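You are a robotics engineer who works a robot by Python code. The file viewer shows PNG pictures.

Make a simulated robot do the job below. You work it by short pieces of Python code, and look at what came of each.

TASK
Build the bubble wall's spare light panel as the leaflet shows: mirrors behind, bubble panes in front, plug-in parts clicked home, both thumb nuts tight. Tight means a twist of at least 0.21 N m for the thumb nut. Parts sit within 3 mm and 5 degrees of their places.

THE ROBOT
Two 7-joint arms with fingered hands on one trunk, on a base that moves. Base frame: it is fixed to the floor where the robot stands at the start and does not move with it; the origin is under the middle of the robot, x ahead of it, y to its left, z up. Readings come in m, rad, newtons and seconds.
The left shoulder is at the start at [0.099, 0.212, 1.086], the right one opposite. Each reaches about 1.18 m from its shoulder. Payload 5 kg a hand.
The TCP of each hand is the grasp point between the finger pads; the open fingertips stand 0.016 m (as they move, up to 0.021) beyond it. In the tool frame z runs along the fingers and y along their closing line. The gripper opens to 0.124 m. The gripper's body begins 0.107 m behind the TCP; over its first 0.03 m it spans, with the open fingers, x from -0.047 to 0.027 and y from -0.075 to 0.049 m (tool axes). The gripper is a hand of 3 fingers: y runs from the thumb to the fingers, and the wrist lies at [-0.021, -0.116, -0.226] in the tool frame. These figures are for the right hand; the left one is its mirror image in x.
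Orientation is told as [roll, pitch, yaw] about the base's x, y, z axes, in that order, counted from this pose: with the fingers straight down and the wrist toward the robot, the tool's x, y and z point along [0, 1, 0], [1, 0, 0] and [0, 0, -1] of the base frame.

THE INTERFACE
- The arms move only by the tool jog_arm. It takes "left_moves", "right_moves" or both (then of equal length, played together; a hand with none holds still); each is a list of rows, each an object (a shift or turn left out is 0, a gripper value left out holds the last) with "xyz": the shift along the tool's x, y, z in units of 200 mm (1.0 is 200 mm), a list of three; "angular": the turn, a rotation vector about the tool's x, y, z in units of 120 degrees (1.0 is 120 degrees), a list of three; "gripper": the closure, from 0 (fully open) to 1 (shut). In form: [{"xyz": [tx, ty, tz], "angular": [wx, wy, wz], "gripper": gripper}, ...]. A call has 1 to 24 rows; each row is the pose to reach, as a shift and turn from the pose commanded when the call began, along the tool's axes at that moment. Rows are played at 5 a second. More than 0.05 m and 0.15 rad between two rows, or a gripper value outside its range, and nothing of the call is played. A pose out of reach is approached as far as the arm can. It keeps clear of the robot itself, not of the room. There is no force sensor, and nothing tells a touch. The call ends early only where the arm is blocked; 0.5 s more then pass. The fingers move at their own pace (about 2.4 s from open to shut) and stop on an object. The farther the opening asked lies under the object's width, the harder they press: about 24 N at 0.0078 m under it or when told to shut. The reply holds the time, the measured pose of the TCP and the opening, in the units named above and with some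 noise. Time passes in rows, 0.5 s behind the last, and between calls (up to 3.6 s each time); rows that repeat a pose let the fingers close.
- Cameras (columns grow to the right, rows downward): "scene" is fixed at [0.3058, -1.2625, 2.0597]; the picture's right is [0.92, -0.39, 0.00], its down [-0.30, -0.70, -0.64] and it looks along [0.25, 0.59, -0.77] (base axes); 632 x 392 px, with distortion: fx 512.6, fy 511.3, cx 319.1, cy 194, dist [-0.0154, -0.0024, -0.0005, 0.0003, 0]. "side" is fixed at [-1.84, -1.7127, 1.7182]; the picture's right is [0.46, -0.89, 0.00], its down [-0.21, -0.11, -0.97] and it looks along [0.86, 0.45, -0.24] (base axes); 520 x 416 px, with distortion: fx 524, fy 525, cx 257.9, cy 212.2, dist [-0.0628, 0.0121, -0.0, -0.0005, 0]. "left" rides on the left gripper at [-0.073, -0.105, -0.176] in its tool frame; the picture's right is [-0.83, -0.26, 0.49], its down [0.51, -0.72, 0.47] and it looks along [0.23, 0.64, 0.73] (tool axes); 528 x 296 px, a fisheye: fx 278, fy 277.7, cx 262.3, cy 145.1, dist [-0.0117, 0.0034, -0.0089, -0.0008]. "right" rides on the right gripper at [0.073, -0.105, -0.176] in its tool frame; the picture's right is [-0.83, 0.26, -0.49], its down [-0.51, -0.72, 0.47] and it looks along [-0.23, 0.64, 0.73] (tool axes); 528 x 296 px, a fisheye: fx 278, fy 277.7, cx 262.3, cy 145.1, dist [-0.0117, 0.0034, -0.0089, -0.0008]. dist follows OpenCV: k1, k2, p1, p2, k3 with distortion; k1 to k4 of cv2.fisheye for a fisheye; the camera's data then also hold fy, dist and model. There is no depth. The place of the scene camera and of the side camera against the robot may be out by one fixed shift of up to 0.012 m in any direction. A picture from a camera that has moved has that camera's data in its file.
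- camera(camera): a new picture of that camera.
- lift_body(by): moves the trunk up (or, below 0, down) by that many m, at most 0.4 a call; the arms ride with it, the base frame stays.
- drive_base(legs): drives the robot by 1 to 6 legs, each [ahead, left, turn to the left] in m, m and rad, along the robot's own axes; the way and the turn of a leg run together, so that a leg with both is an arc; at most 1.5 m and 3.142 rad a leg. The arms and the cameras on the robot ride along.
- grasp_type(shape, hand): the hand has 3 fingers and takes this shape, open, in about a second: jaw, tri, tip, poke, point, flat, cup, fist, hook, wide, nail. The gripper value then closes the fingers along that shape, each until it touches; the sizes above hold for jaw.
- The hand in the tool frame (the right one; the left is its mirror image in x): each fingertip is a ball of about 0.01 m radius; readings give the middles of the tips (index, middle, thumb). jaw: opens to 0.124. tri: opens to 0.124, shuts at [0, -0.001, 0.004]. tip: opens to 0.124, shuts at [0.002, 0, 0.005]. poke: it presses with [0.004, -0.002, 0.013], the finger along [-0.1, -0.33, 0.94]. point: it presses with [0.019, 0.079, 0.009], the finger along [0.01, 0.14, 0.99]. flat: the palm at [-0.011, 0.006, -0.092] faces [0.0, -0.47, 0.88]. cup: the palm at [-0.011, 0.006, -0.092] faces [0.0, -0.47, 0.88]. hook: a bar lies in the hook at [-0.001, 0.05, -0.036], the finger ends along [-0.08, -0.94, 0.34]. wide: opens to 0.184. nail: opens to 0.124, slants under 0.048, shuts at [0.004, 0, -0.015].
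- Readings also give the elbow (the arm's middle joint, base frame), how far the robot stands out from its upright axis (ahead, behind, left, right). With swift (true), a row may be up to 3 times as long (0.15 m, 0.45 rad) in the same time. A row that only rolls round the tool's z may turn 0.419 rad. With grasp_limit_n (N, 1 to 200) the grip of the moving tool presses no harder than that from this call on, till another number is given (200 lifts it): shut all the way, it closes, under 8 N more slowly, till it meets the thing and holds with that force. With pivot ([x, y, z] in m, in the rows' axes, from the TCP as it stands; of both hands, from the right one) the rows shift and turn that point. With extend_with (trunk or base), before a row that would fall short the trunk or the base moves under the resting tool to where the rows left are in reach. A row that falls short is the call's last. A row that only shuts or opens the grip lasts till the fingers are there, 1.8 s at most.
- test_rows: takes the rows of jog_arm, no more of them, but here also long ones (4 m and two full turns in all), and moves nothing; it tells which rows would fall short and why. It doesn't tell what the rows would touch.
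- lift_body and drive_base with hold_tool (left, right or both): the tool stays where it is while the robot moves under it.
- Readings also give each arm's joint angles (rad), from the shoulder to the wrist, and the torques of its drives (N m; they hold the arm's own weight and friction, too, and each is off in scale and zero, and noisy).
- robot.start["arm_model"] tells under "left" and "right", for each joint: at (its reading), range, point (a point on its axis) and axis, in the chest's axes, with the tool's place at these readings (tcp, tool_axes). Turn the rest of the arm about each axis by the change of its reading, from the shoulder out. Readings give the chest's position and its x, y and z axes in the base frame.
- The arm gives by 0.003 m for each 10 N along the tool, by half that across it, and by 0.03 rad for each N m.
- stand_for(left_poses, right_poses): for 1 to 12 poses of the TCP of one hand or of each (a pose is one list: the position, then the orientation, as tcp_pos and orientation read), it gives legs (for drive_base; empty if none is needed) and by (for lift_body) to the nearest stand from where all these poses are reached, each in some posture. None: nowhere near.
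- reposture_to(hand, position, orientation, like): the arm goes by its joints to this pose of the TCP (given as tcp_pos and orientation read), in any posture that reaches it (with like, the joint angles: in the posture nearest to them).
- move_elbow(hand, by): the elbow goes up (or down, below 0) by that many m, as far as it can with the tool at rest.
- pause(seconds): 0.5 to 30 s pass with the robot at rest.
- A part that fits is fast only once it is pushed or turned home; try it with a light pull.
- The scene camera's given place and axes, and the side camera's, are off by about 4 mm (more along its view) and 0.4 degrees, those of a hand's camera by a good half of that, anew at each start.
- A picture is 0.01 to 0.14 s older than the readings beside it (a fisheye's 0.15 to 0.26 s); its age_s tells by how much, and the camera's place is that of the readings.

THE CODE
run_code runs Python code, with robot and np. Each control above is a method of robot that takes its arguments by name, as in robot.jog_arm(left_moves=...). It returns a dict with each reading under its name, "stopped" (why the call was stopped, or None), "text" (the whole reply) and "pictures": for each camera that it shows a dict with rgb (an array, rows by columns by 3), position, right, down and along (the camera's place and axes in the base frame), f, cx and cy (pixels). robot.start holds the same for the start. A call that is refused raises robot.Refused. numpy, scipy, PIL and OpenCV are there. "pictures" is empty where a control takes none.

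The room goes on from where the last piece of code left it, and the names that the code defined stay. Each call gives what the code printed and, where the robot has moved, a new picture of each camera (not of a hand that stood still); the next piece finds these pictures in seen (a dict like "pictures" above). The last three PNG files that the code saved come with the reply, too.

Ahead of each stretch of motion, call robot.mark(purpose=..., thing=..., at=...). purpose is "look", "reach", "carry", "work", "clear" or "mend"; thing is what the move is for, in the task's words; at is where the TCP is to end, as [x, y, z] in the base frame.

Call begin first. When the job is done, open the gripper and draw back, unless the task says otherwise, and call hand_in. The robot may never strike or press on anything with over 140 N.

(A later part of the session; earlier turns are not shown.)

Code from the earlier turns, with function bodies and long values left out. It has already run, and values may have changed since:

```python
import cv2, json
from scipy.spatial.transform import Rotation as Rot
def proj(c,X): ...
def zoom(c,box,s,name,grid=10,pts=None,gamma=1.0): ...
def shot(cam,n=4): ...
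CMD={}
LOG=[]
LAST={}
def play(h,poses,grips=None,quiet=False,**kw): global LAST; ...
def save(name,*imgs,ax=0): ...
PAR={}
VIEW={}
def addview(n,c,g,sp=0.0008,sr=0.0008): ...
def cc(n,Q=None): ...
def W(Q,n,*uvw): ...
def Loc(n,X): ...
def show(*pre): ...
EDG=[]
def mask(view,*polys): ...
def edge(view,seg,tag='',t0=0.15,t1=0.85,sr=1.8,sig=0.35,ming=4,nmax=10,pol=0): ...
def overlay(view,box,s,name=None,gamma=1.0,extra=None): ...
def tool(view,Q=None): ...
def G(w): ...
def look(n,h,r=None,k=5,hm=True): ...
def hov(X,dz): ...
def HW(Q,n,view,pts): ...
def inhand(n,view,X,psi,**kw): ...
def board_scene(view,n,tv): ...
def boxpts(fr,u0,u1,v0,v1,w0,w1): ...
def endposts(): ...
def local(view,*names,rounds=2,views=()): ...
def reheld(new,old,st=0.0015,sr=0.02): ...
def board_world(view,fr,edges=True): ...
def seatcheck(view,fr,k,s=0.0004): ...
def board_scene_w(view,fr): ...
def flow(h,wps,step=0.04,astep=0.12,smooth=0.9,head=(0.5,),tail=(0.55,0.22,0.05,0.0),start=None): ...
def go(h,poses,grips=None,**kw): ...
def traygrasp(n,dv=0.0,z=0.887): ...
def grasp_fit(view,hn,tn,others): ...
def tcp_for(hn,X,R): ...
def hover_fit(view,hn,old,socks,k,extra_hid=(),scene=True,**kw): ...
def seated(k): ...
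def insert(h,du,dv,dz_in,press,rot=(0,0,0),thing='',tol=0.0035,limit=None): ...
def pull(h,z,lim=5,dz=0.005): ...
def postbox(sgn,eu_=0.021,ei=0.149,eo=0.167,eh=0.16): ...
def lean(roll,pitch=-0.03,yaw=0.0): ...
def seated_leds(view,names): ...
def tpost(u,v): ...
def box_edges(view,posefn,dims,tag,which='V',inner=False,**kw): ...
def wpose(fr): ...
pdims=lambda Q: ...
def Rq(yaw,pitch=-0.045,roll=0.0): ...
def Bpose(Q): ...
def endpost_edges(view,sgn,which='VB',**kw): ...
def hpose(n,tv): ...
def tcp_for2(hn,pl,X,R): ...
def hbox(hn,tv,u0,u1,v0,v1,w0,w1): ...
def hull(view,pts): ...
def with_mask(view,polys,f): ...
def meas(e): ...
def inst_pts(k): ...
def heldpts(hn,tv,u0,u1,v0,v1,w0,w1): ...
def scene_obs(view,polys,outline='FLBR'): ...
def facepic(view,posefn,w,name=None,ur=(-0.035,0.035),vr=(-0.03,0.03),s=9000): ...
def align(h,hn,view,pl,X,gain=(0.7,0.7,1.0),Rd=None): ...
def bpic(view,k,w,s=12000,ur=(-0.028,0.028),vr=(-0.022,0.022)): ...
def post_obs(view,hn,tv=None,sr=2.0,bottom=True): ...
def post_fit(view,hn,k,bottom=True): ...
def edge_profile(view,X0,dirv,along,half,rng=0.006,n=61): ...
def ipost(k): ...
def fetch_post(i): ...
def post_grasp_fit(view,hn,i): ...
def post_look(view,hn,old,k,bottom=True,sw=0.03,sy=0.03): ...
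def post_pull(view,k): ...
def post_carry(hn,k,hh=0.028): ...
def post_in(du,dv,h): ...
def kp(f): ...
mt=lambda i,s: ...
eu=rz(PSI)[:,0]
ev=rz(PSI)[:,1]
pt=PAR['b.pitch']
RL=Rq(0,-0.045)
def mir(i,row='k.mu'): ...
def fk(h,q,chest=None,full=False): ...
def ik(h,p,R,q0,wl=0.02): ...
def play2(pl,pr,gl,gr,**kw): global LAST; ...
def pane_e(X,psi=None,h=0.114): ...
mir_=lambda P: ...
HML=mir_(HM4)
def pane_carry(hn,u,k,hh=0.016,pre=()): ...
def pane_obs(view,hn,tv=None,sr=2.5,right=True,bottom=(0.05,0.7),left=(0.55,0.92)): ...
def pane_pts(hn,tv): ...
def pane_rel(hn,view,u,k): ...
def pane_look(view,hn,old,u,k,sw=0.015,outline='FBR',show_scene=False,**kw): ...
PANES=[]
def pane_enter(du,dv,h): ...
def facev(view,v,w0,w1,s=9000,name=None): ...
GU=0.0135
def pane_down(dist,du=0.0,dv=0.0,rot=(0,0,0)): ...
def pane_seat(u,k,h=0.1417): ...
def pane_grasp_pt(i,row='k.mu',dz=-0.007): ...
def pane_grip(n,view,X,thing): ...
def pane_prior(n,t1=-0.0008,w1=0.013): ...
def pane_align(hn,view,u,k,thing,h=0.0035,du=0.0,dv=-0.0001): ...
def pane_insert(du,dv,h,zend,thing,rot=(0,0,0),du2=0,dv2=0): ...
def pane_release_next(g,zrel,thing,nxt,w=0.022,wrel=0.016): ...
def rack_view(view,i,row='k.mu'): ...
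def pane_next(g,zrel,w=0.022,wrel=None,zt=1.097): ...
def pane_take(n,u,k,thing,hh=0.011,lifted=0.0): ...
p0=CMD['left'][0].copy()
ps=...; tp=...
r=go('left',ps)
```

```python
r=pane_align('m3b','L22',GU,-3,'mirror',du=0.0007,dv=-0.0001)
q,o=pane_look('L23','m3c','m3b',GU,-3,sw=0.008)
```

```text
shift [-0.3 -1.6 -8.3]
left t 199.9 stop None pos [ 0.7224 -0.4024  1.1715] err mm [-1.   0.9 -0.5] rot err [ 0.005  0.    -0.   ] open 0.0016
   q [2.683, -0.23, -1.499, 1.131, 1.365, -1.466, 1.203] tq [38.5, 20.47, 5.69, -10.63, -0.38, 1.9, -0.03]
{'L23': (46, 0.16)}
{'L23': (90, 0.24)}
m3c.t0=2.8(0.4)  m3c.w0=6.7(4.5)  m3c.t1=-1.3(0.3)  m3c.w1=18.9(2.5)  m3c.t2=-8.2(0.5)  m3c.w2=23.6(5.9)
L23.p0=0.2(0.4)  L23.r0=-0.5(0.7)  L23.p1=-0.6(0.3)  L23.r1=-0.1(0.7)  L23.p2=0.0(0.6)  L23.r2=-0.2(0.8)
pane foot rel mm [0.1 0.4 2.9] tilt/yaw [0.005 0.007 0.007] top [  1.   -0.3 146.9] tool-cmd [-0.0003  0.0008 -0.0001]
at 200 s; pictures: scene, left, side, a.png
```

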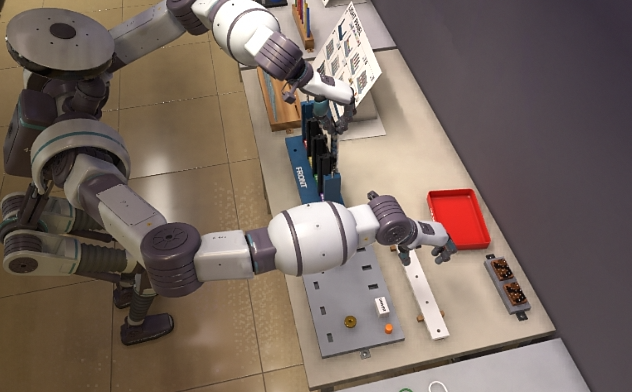

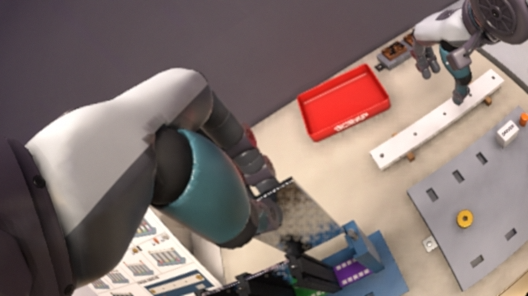

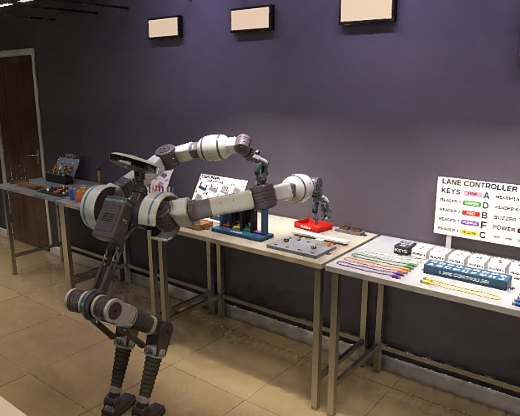

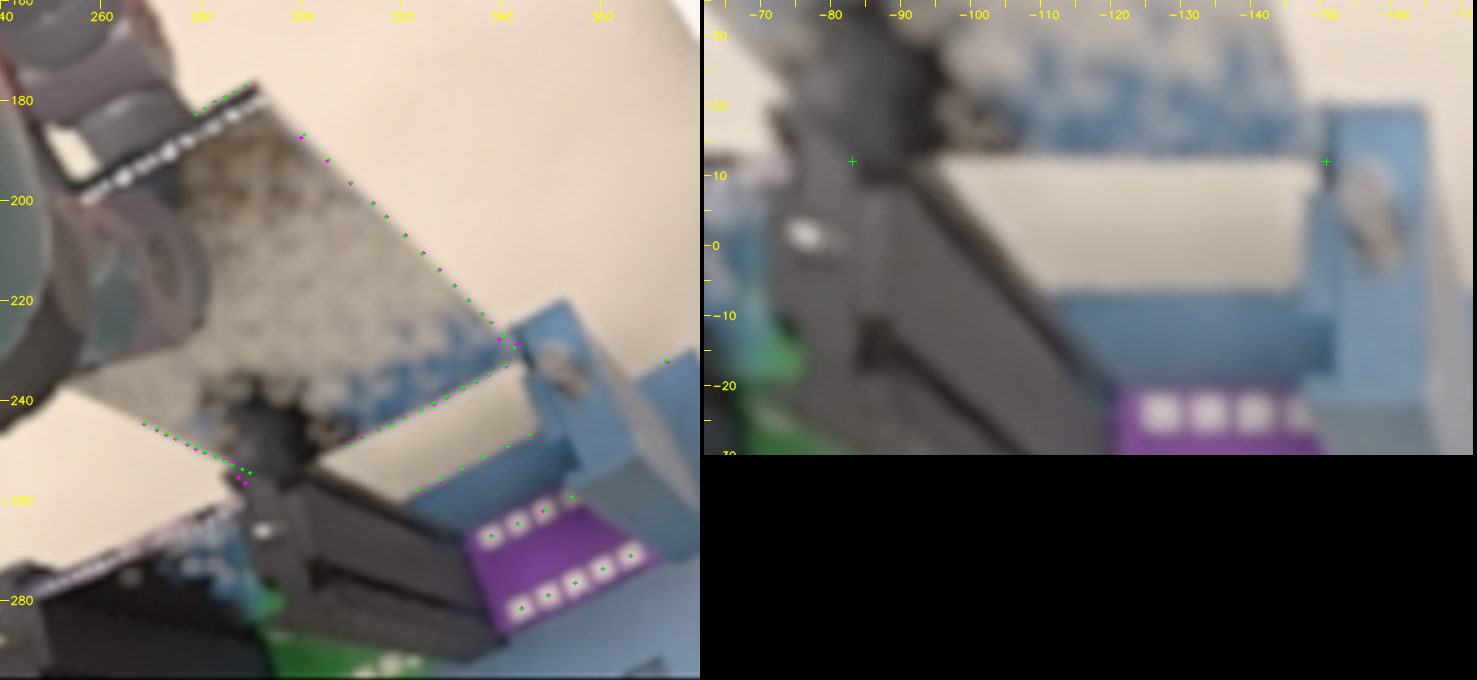

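```python
ok=pane_insert(0.0,-0.0003,0.003,1.0213,'mirror')
look('L24','left',hm=False)
save('a.png',overlay('L24',(200,130,400,296),5,gamma=0.6,extra=pane_seat(GU,-3,0.145)))
print(LAST['left_fingertips'])
```

```text
left t 201.4 stop None pos [ 0.7233 -0.4024  1.1618] err mm [-0.1  1.2  0.8] rot err [ 0.005  0.    -0.   ] open 0.0016
   q [2.669, -0.227, -1.504, 1.148, 1.353, -1.461, 1.216] tq [39.14, 22.57, 5.49, -10.09, -0.73, 2.0, 0.09]
z err 0.0008164425807770659
left t 204.3 stop None pos [ 0.7221 -0.4031  1.0237] err mm [-1.3  0.5  2.4] rot err [-0.001  0.     0.   ] open 0.0016
   q [2.501, -0.197, -1.583, 1.314, 1.19, -1.405, 1.372] tq [36.73, 14.2, 7.36, -8.36, -0.03, 1.07, -0.04]
z 1.0237
[[-0.0074, 0.0079, 0.0049], [0.0162, 0.0082, 0.0038], [-0.0009, -0.0127, 0.0029]]
at 204 s; pictures: scene, left, side, a.png
```

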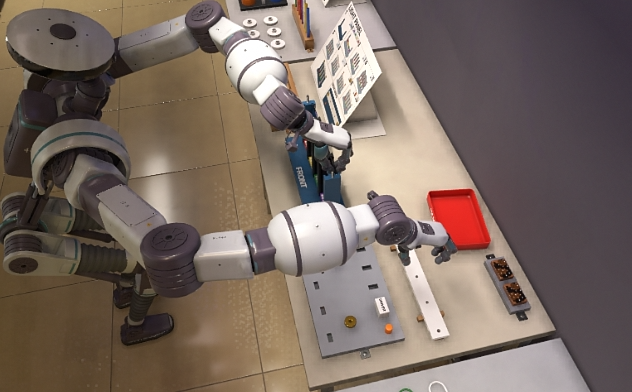

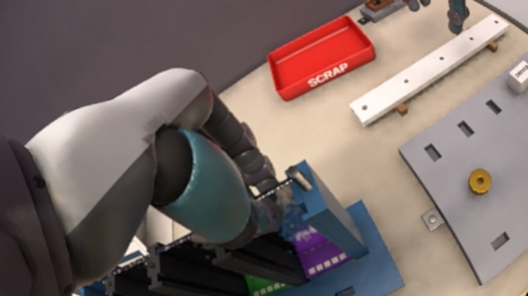

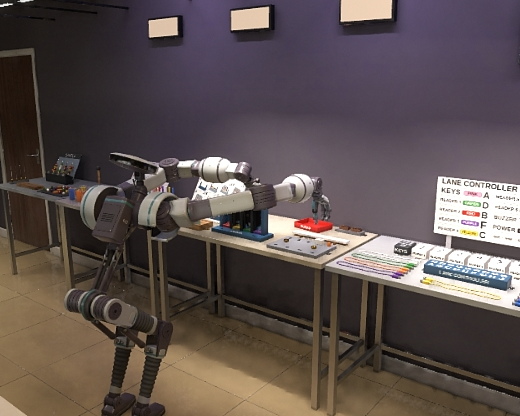

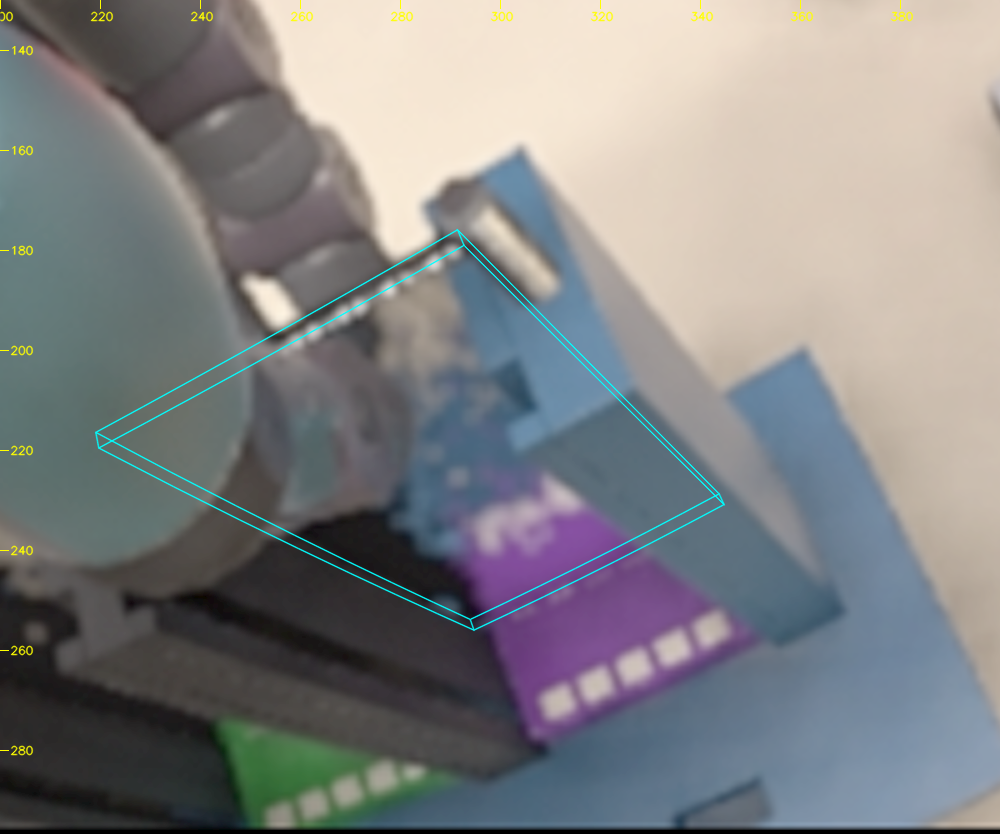

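```python
c=shot('scene',6);addview('S55',c,'scene')
cS=cc('S55');p,R=tool('L24')
tips=[p+R@np.array(t) for t in LAST['left_fingertips']]
# picture rectified onto the vertical plane through the middle finger
def vplane(c,O,ur,wr,s):
    u,w=np.meshgrid(ur[0]+np.arange(int((ur[1]-ur[0])*s))/s,wr[1]-np.arange(int((wr[1]-wr[0])*s))/s)
    X=np.array(O)+u.reshape(-1,1)*eu+w.reshape(-1,1)*np.array([0,0,1.])
    m=proj(c,X).astype(np.float32).reshape(*u.shape,2)
    o=cv2.remap(c['rgb'],m[...,0],m[...,1],cv2.INTER_CUBIC);o=(255*(o/255.)**0.7).astype(np.uint8)
    for k in range(int(ur[0]*100),int(ur[1]*100)+1):
        for j in range(int(wr[0]*100),int(wr[1]*100)+1):
            cv2.drawMarker(o,(int((k/100-ur[0])*s),int((wr[1]-j/100)*s)),(0,255,0) if (k or j) else (255,0,0),cv2.MARKER_CROSS,4,1)
    return o
save('a.png',vplane(cS,tips[0],(-0.08,0.08),(-0.04,0.12),5000),zoom(VIEW['S55'],(300,115,370,185),11,None,20,gamma=0.7),ax=1)
```

```text
at 204 s; pictures: a.png
```

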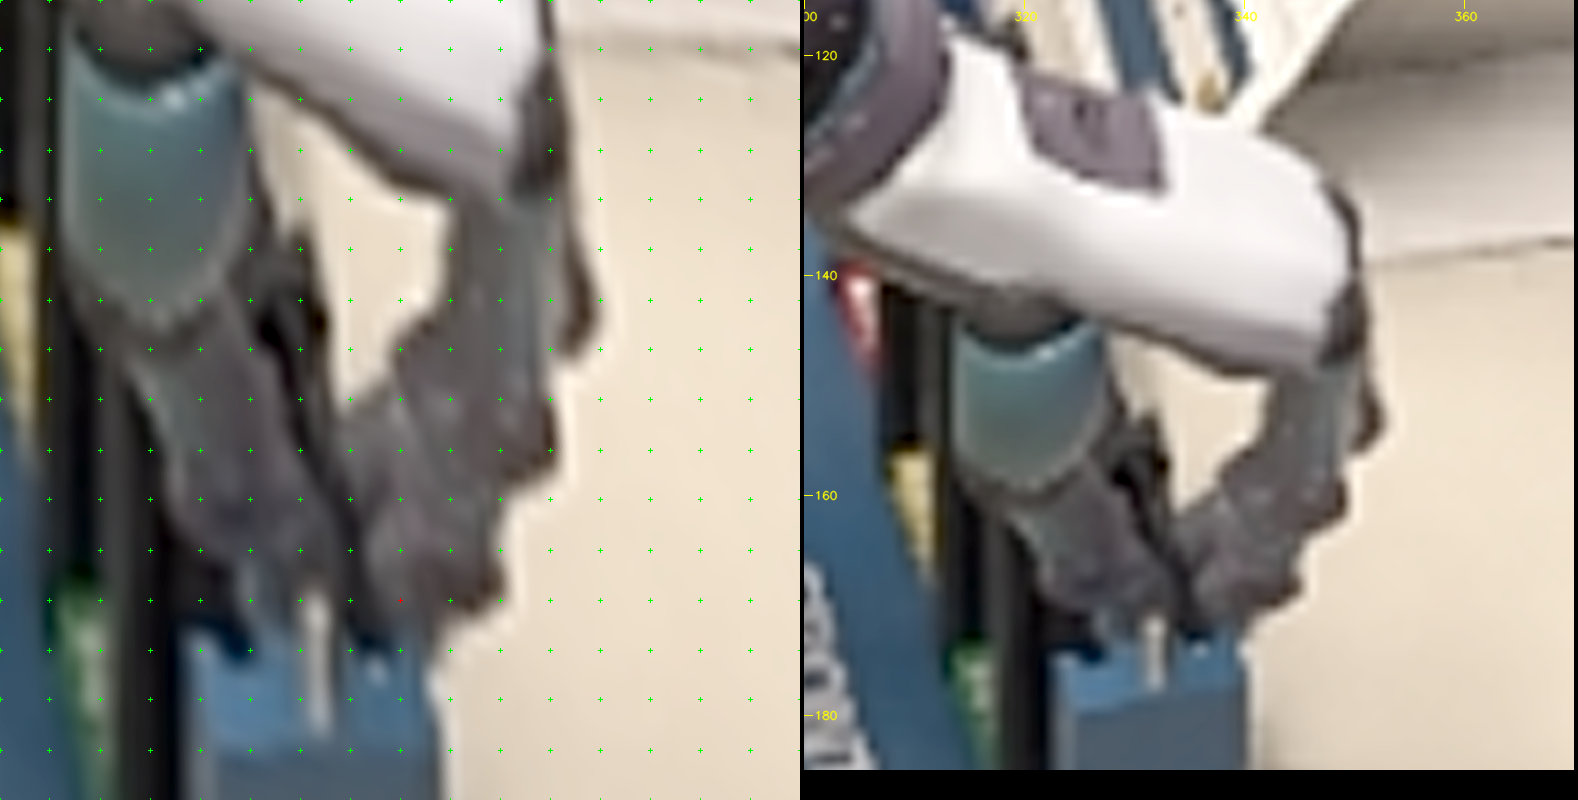

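```python
PANES.append((GU,-3))
def pane_next(g,zrel,w=0.022,wrel=None,zt=1.092):
    p0,Rc=CMD['left'];a=p0.copy();a[2]=zrel
    pre=[(a,Rc),(a,Rc)]
    b=a.copy();b[2]=zt;vb=Loc('B',b)[1];vg=Loc('B',g)[1]
    c=b+(g-b)*(0.185-vb)/(vg-vb);c[2]=zt
    d=g.copy();d[2]=g[2]+0.04
    Rb=Rot.from_matrix([Rc,RL]).mean().as_matrix()
    for st in(0.04,0.044,0.048):
        f=flow('left',[(b,Rb),(c,RL),(d,RL),(hov(g,0.012),RL,0.6),(g,RL,0.4)],step=st,head=(0.3,0.7),tail=(0.55,0.22,0.05,0),smooth=0.8,start=(a,Rc))
        if len(f)<=24: break
    ps=pre+f;print('rows',len(f))
    return ps,[G(w)]*len(ps)
r=pane_release_next(pane_grasp_pt(0,'k.gu',-0.0045),1.0238,'mirror','bubble pane')
rack_view('L25',0,'k.gu')
```

```text
rows 19
left t 205.8 stop None pos [ 0.722  -0.403   1.0236] err mm [-1.4  0.6 -0.2] rot err [ 0.001 -0.     0.   ] open 0.0179
   q [2.503, -0.197, -1.583, 1.314, 1.19, -1.407, 1.372] tq [41.65, 15.99, 9.22, -9.62, -0.61, 1.67, 0.13]
left t 209.7 stop None pos [0.689  0.0208 0.9942] err mm [-2.8  0.8 -0.7] rot err [-0.     0.004 -0.   ] open 0.0231
   q [2.436, 0.709, -1.55, 2.129, 1.162, -1.408, 1.288] tq [35.44, 1.31, 9.88, -8.16, -0.58, 1.38, 0.05]
at 210 s; pictures: scene, left, side, a.png
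```

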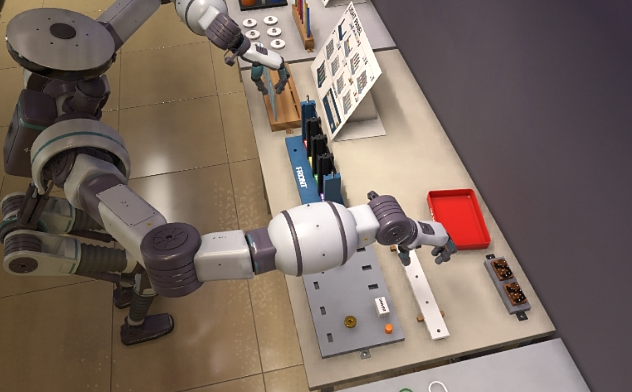

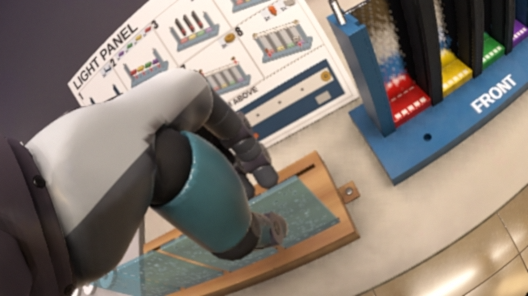

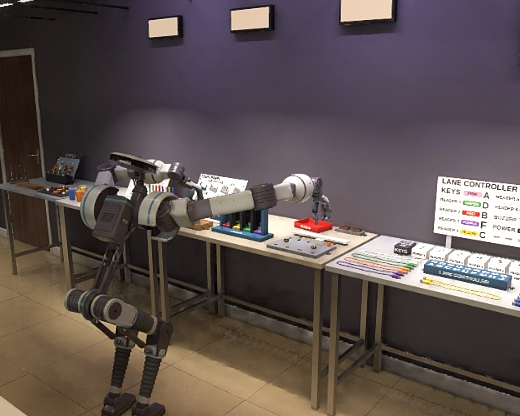

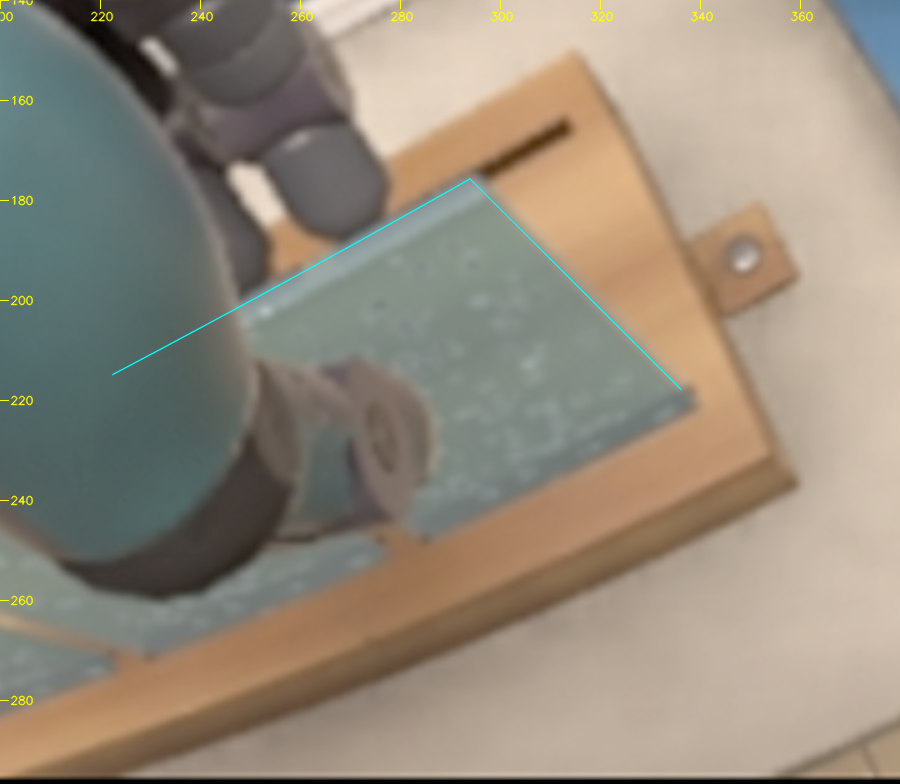

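```python
def pane_grip(n,view,X,thing):
    p0,Rc=CMD['left'];robot.mark(purpose='reach',thing=thing,at=[float(x) for x in p0])
    du=float(np.clip(eu@(X-np.array(LAST['left_tcp_pos']))+0.0012,-0.004,0.004));print('du',du)
    pc=p0+du*eu
    r=play('left',[(pc,Rc)]*3,[G(0.014),1,1],grasp_limit_n=12)
    look(view,'left',hm=False);mask(view,HML);inhand(n,view,X,PAR['K.psi'],st=0.001,sr=0.02)
    print('t',[round(PAR[f'{n}.t{k}']*1e3,1) for k in range(3)],r['left_fingertips']);return r
r=pane_grip('a0','L26',mir(0,'k.gu'),'bubble pane')
assert r['left_opening']<0.005
pane_prior('a0',-0.0013,0.012)
ps,tp=pane_take('a0',-GU,-3,'bubble pane')
robot.mark(purpose='carry',thing='bubble pane',at=[float(x) for x in tp])
print(len(ps),np.round([Loc('B',p)-[0,0,0.14] for p,R in ps],3).tolist())
assert len(ps)<=24
r=go('left',ps)
q,o=pane_look('L27','a0b','a0',-GU,-3)
```

```text
du 0.0034857692238738844
left t 211.6 stop None pos [0.6939 0.0198 0.9944] err mm [-1.3  0.4 -0.5] rot err [-0.001  0.004 -0.   ] open 0.0026
   q [2.443, 0.703, -1.562, 2.119, 1.164, -1.398, 1.286] tq [36.83, 1.39, 9.36, -7.36, -0.59, 1.64, 0.21]
t [2.2, -2.5, -5.0] [[-0.0086, 0.0086, 0.0052], [0.0165, 0.0095, 0.0037], [0.0001, -0.0111, 0.0024]]
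rows 24 0.04
24 [[-0.086, 0.29, -0.013], [-0.086, 0.29, -0.001], [-0.086, 0.29, 0.021], [-0.086, 0.29, 0.054], [-0.086, 0.29, 0.092], [-0.086, 0.29, 0.13], [-0.086, 0.279, 0.162], [-0.086, 0.251, 0.184], [-0.082, 0.216, 0.195], [-0.074, 0.179, 0.197], [-0.066, 0.142, 0.197], [-0.057, 0.105, 0.197], [-0.049, 0.067, 0.197], [-0.04, 0.03, 0.197], [-0.032, -0.007, 0.197], [-0.023, -0.045, 0.197], [-0.015, -0.081, 0.196], [-0.011, -0.106, 0.19], [-0.011, -0.117, 0.179], [-0.011, -0.119, 0.173], [-0.011, -0.119, 0.171], [-0.011, -0.119, 0.17], [-0.011, -0.119, 0.17], [-0.011, -0.119, 0.17]]
left t 216.5 stop None pos [ 0.6961 -0.3955  1.1853] err mm [-0.5  1.1  2.2] rot err [-0.001  0.    -0.   ] open 0.001
   q [2.704, -0.215, -1.473, 1.185, 1.381, -1.518, 1.248] tq [38.1, 23.14, 5.41, -10.57, -0.49, 1.79, 0.33]
{'L27': (53, 0.22)}
{'L27': (97, 0.21)}
a0b.t0=1.2(0.4)  a0b.w0=5.5(4.6)  a0b.t1=-1.8(0.4)  a0b.w1=26.7(2.6)  a0b.t2=-5.0(0.5)  a0b.w2=18.9(8.1)
L27.p0=0.9(0.4)  L27.r0=0.0(0.7)  L27.p1=-0.0(0.4)  L27.r1=-0.8(0.7)  L27.p2=0.2(0.6)  L27.r2=-0.1(0.8)
pane foot rel mm [-1.4  1.5 13. ] tilt/yaw [0.007 0.022 0.022] top [  1.8   0.6 157. ] tool-cmd [0.0013 0.0014 0.0021]
at 217 s; pictures: scene, left, side, a.png
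```

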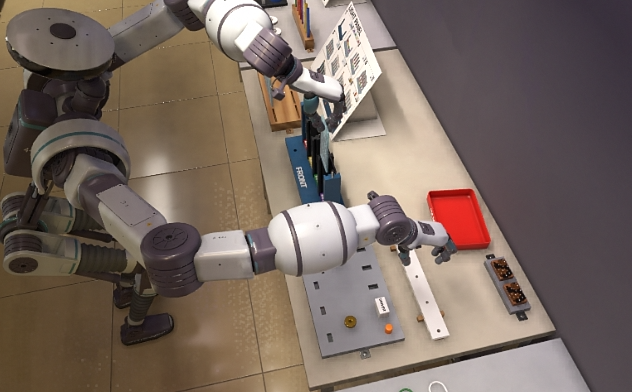

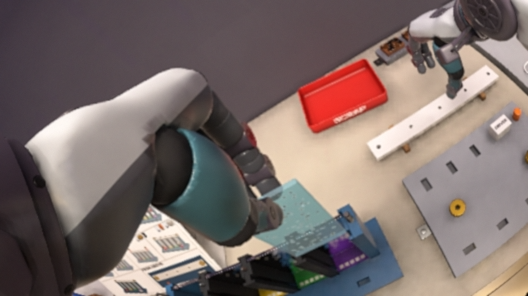

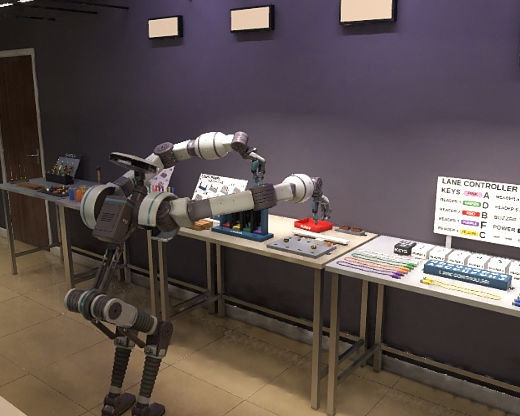

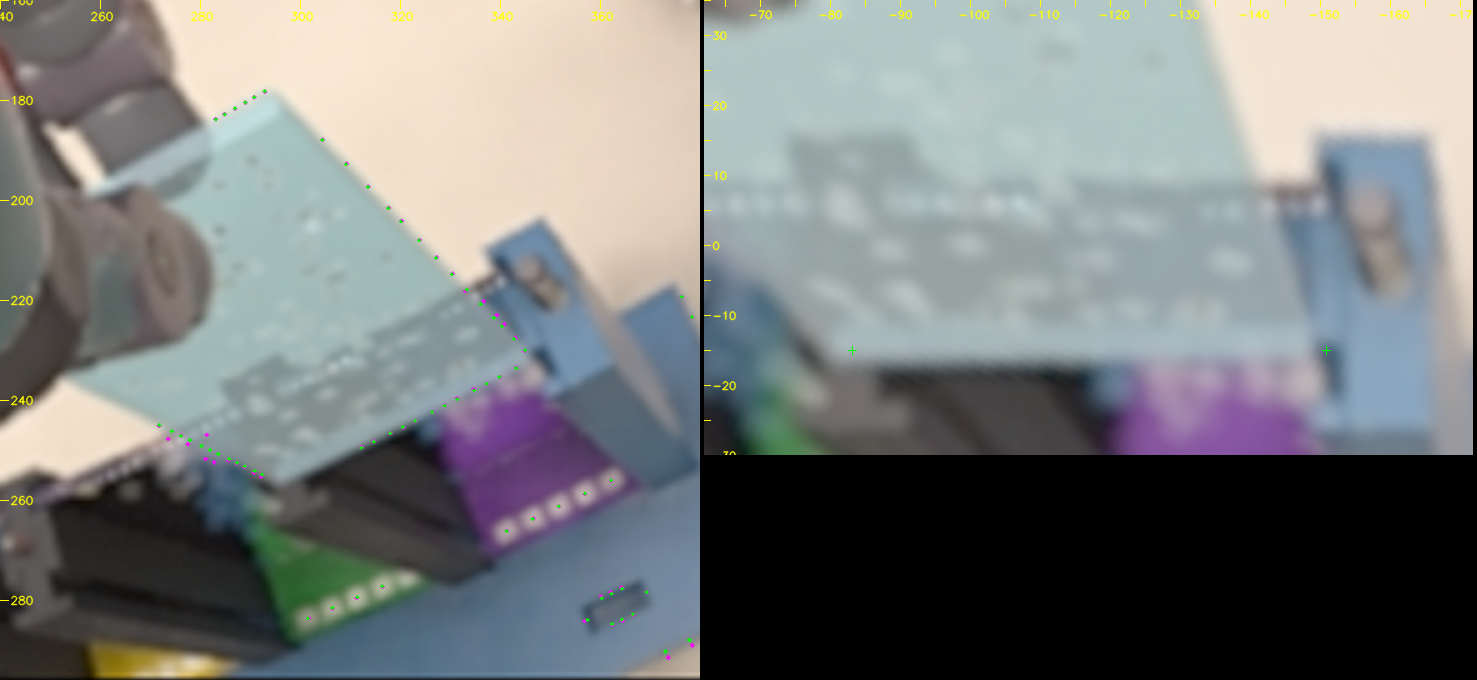

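```python
def pane_obs(view,hn,tv=None,sr=2.2,right=True,bottom=(0.05,0.92),left=(0.4,0.95)):
    tv=tv or view;f=lambda pts:(lambda Q:HW(Q,hn,tv,[(a*Q['pn.t'],b*Q['pn.v'],-c*Q['pn.h']) for a,b,c in pts]))
    n0=len(EDG)
    edge(view,f([(1,-1,0),(1,-1,1)]),'pane',t0=0.03,t1=0.97,sr=sr,nmax=16,ming=3)
    edge(view,f([(-1,1,0),(-1,1,1)]),'pane',t0=left[0],t1=left[1],sr=sr,nmax=16,ming=3)
    edge(view,f([(-1,-1,1),(-1,1,1)]),'pane',t0=bottom[0],t1=bottom[1],sr=sr,nmax=14,ming=3)
    edge(view,f([(1,-1,0),(1,1,0)]),'pane',t0=0.02,t1=0.15,sr=2,nmax=6)
    for e in EDG[n0:]: e['polys']=[]
EDG[:]=[e for e in EDG if not(e['view']=='L27' and e['tag']=='pane')]
pane_obs('L27','a0b');local('L27','a0b',rounds=3);show('a0b','L27');q,o=pane_rel('a0b','L27',-GU,-3)
save('a.png',overlay('L27',(240,160,380,296),7,gamma=0.7))
```

```text
{'L27': (103, 0.16)}
a0b.t0=2.0(0.3)  a0b.w0=3.1(4.2)  a0b.t1=-1.6(0.3)  a0b.w1=27.2(2.7)  a0b.t2=-5.1(0.5)  a0b.w2=10.2(7.2)
L27.p0=0.9(0.4)  L27.r0=0.0(0.7)  L27.p1=-0.0(0.4)  L27.r1=-0.8(0.7)  L27.p2=0.2(0.6)  L27.r2=-0.1(0.8)
pane foot rel mm [-1.3  2.  13.1] tilt/yaw [0.004 0.023 0.013] top [  1.9   1.4 157. ] tool-cmd [0.0013 0.0014 0.0021]
at 217 s; pictures: a.png
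```

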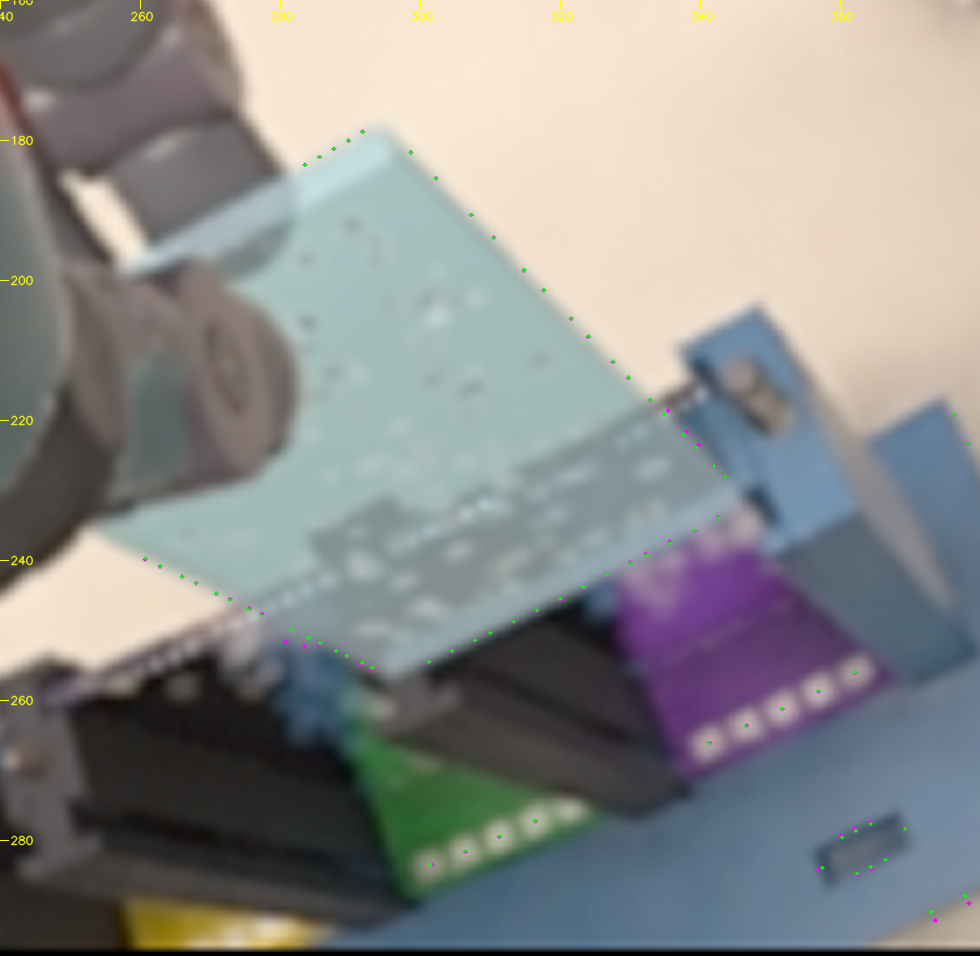

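```python
r=pane_align('a0b','L27',-GU,-3,'bubble pane',du=0.0005,dv=-0.0001,h=0.004)
q,o=pane_look('L28','a0c','a0b',-GU,-3,sw=0.008)
```

```text
shift [-0.4 -1.7 -9. ]
left t 217.4 stop None pos [ 0.6951 -0.3984  1.1734] err mm [-0.8 -0.1 -0.7] rot err [0.    0.003 0.003] open 0.0004
   q [2.693, -0.209, -1.48, 1.215, 1.36, -1.504, 1.271] tq [37.3, 21.71, 5.17, -10.24, -0.44, 1.67, 0.21]
{'L28': (51, 0.17)}
{'L28': (93, 0.17)}
a0c.t0=1.8(0.3)  a0c.w0=-13.2(4.1)  a0c.t1=-1.7(0.3)  a0c.w1=34.4(2.7)  a0c.t2=-5.1(0.5)  a0c.w2=13.0(6.0)
L28.p0=0.3(0.4)  L28.r0=-0.1(0.7)  L28.p1=-0.2(0.4)  L28.r1=-0.3(0.7)  L28.p2=0.0(0.5)  L28.r2=-0.1(0.8)
pane foot rel mm [-1.8 -3.4  2.1] tilt/yaw [-0.014  0.016  0.011] top [  0.5  -1.4 146. ] tool-cmd [0.0003 0.0007 0.    ]
at 217 s; pictures: scene, left, side, a.png
```

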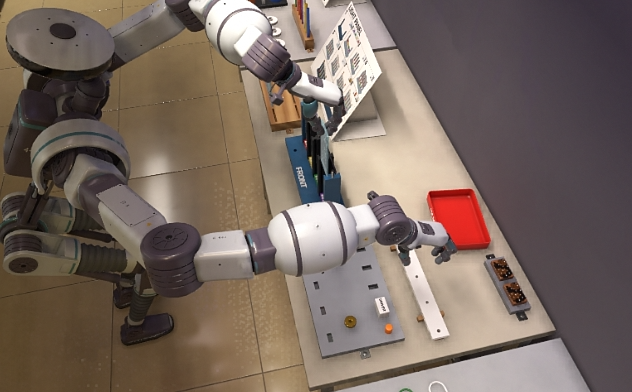

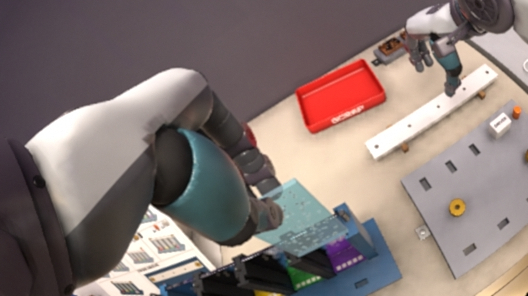

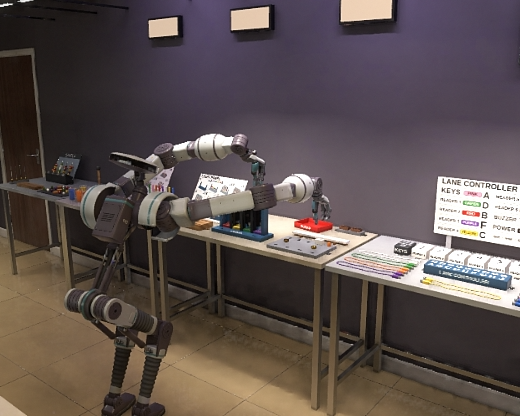

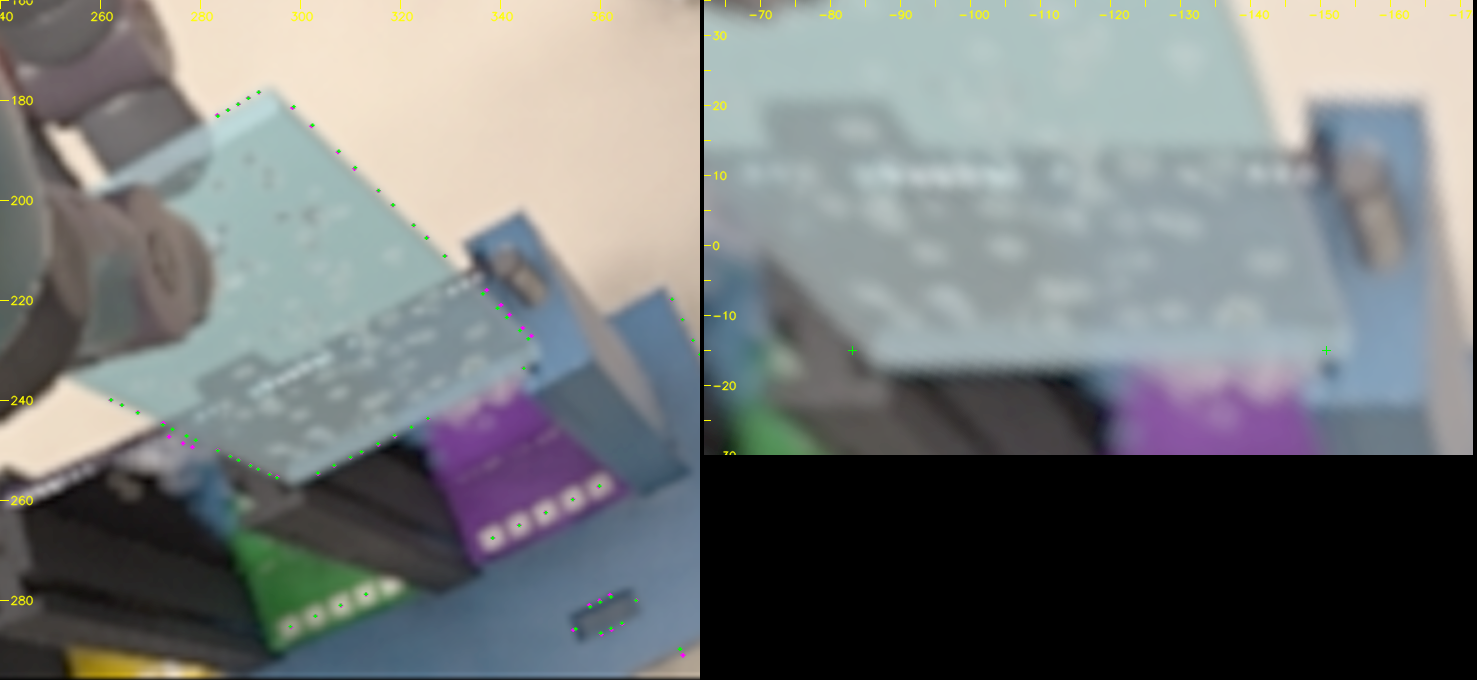

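```python
for L in LOG[-4:]: print(L['r']['time'],L['r']['left_fingertips'],L['r']['left_opening'],L['r']['left_tcp_pos'])
for L in LOG[-18:-4]: print(L['r']['time'],L['r']['left_fingertips'],L['r']['left_opening'])
save('a.png',zoom(VIEW['L27'],(270,190,370,270),9,None,20,gamma=0.7),zoom(VIEW['L28'],(270,190,370,270),9,None,20,gamma=0.7),ax=1)
c=shot('scene',6);addview('S56',c,'scene')
X=HW(PAR,'a0c','L28',[(0,-.0338,0),(0,.0338,0),(0,.0338,-.144),(0,-.0338,-.144)])
save('b.png',zoom(VIEW['S56'],(305,110,355,195),11,None,20,gamma=0.7),overlay('S56',(305,110,355,195),11,gamma=0.7,extra=[(X[i],X[(i+1)%4]) for i in range(4)]),ax=1)
```

```text
209.7 [[-0.0075, 0.0214, 0.005], [0.0158, 0.0215, 0.0044], [0.0007, -0.0229, 0.0026]] 0.0231 [0.689, 0.0208, 0.9942]
211.6 [[-0.0086, 0.0086, 0.0052], [0.0165, 0.0095, 0.0037], [0.0001, -0.0111, 0.0024]] 0.0026 [0.6939, 0.0198, 0.9944]
216.5 [[-0.0083, 0.0086, 0.0051], [0.0147, 0.0091, 0.0041], [0.0001, -0.0111, 0.0024]] 0.001 [0.6961, -0.3955, 1.1853]
217.4 [[-0.0083, 0.0086, 0.0051], [0.0151, 0.0091, 0.0051], [-0.0005, -0.0108, 0.0026]] 0.0004 [0.6951, -0.3984, 1.1734]
176.2 [[-0.0091, 0.0083, 0.0044], [0.0149, 0.008, 0.0048], [-0.0002, -0.0121, 0.0029]] 0.0008
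179.7 [[-0.0091, 0.0083, 0.0044], [0.0149, 0.008, 0.0048], [-0.0002, -0.0121, 0.0029]] 0.0008
180.6 [[-0.0078, 0.0071, 0.0051], [0.0149, 0.008, 0.0048], [-0.0012, -0.0123, 0.003]] 0.0011
182.1 [[-0.0078, 0.0071, 0.0051], [0.0149, 0.008, 0.0048], [-0.0012, -0.0123, 0.003]] 0.0011
185.0 [[-0.0078, 0.0071, 0.0051], [0.0149, 0.008, 0.0048], [0.0002, -0.0114, 0.0028]] 0.0015
186.3 [[-0.0084, 0.0179, 0.0049], [0.0159, 0.0183, 0.0045], [-0.0002, -0.0203, 0.0027]] 0.0177
190.9 [[-0.008, 0.0211, 0.0049], [0.0149, 0.0209, 0.0049], [0.0, -0.0225, 0.0026]] 0.0225
192.9 [[-0.0074, 0.0079, 0.0049], [0.0158, 0.0094, 0.0054], [0.0001, -0.012, 0.0031]] 0.0021
194.1 [[-0.0074, 0.0079, 0.0049], [0.0153, 0.0091, 0.0049], [0.0001, -0.012, 0.0031]] 0.002
199.0 [[-0.0074, 0.0079, 0.0049], [0.0158, 0.009, 0.0047], [0.0001, -0.012, 0.0031]] 0.0016
199.9 [[-0.0074, 0.0079, 0.0049], [0.0158, 0.009, 0.0047], [0.0001, -0.012, 0.0031]] 0.0016
201.4 [[-0.0074, 0.0079, 0.0049], [0.0158, 0.009, 0.0047], [0.0001, -0.012, 0.0031]] 0.0016
204.3 [[-0.0074, 0.0079, 0.0049], [0.0162, 0.0082, 0.0038], [-0.0009, -0.0127, 0.0029]] 0.0016
205.8 [[-0.008, 0.0183, 0.0048], [0.0157, 0.0182, 0.0054], [0.0007, -0.0196, 0.0033]] 0.0179
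at 217 s; pictures: a.png, b.png
```

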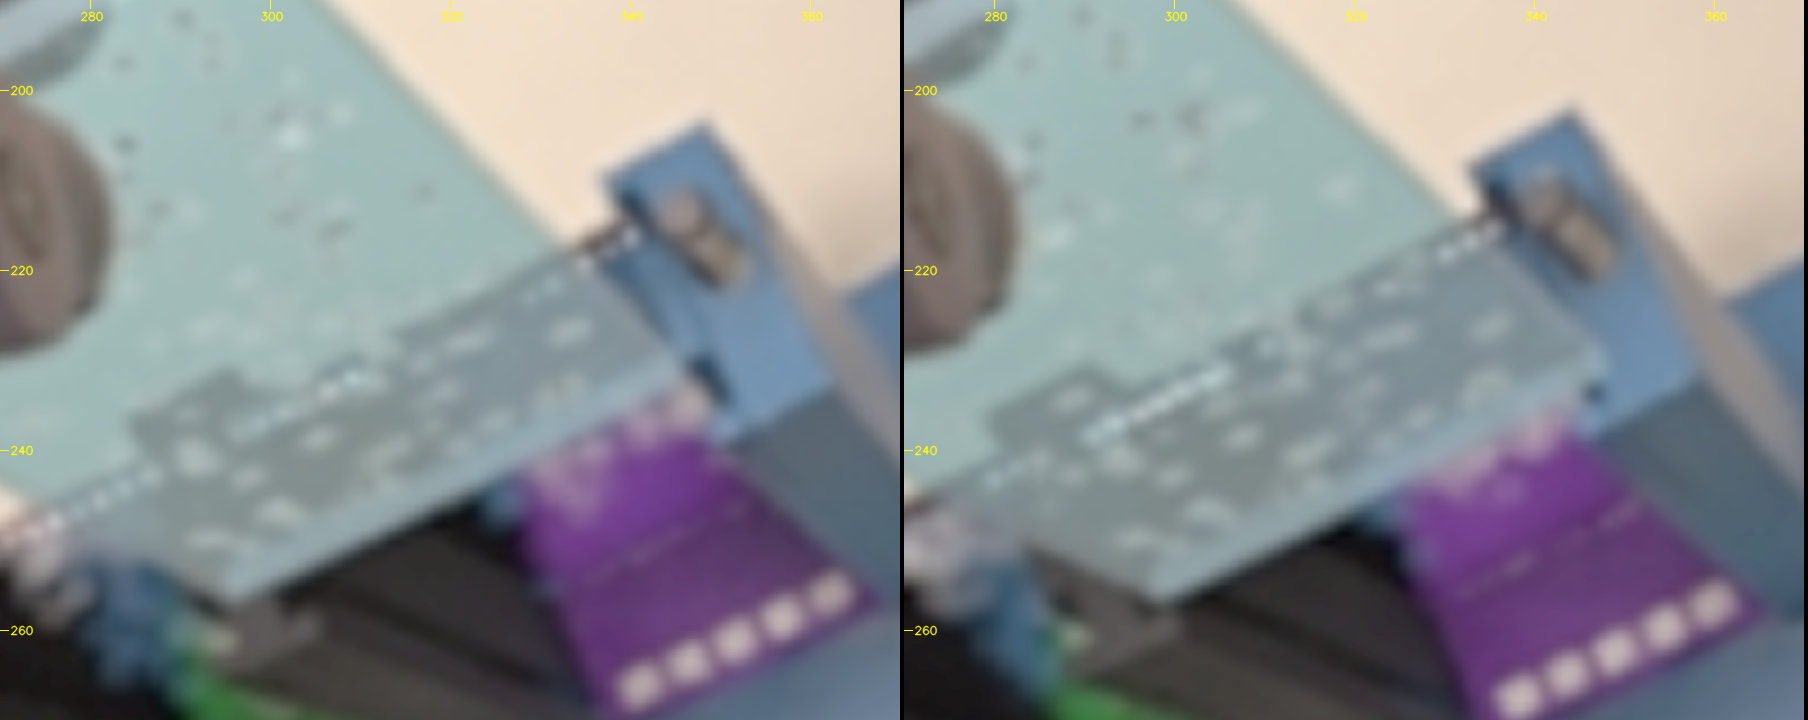

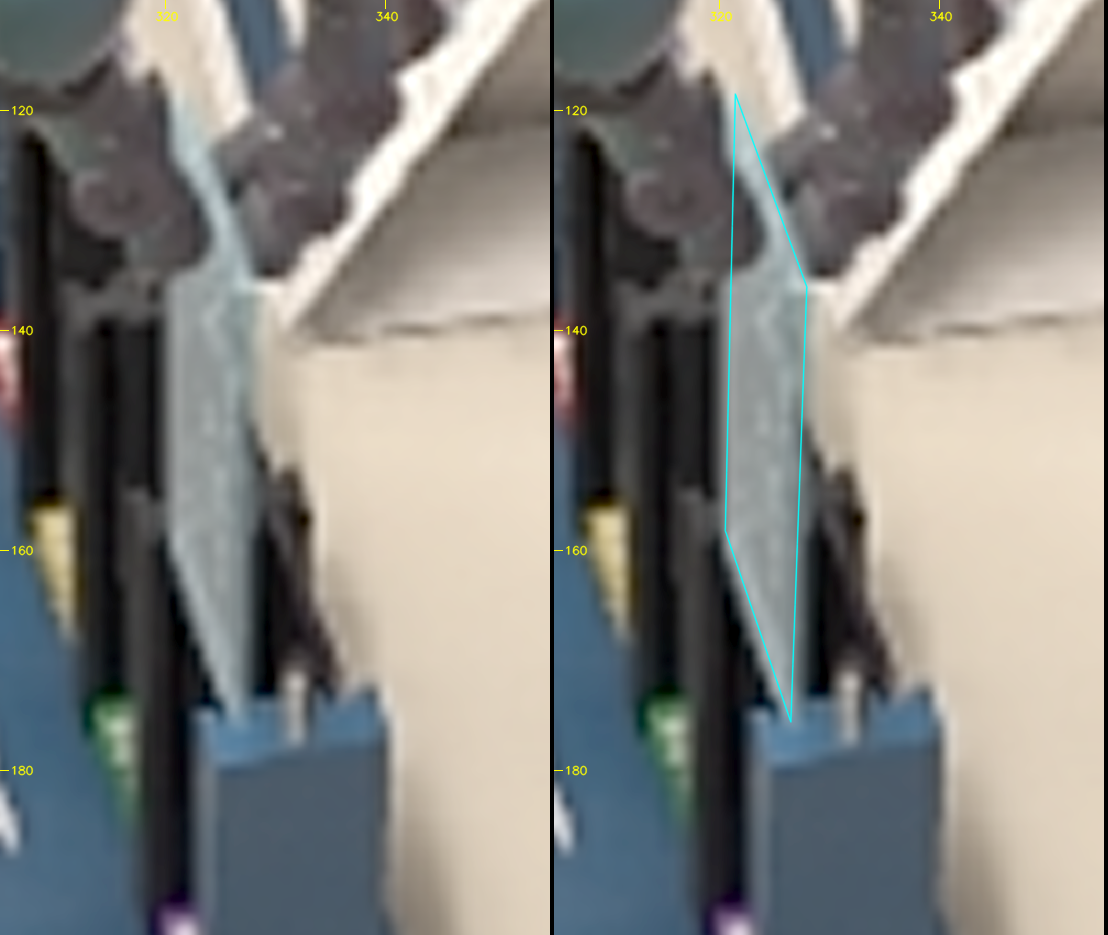

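```python
r=pane_align('a0c','L28',-GU,-3,'bubble pane',du=0.0003,dv=-0.0003,h=0.003)
q,o=pane_look('L29','a0d','a0c',-GU,-3,sw=0.012)
```

```text
shift [0.5 1.7 1. ]
left t 218.3 stop None pos [ 0.6962 -0.3972  1.1755] err mm [-0.5 -0.5  0.4] rot err [-0.001  0.003  0.002] open 0.0004
   q [2.695, -0.206, -1.482, 1.222, 1.353, -1.501, 1.264] tq [36.85, 23.01, 6.97, -9.49, -0.41, 1.95, -0.17]
{'L29': (51, 0.2)}
{'L29': (100, 0.17)}
a0d.t0=2.1(0.3)  a0d.w0=-19.6(4.0)  a0d.t1=-1.9(0.3)  a0d.w1=31.2(2.6)  a0d.t2=-5.1(0.5)  a0d.w2=17.0(6.8)
L29.p0=0.3(0.4)  L29.r0=-1.0(0.7)  L29.p1=-1.2(0.4)  L29.r1=-0.2(0.7)  L29.p2=-0.1(0.5)  L29.r2=-0.3(0.8)
pane foot rel mm [ 0.3 -2.   2.8] tilt/yaw [-0.014  0.003  0.006] top [  0.7  -0.  146.7] tool-cmd [ 0.      0.0001 -0.0002]
at 218 s; pictures: scene, side, a.png
```

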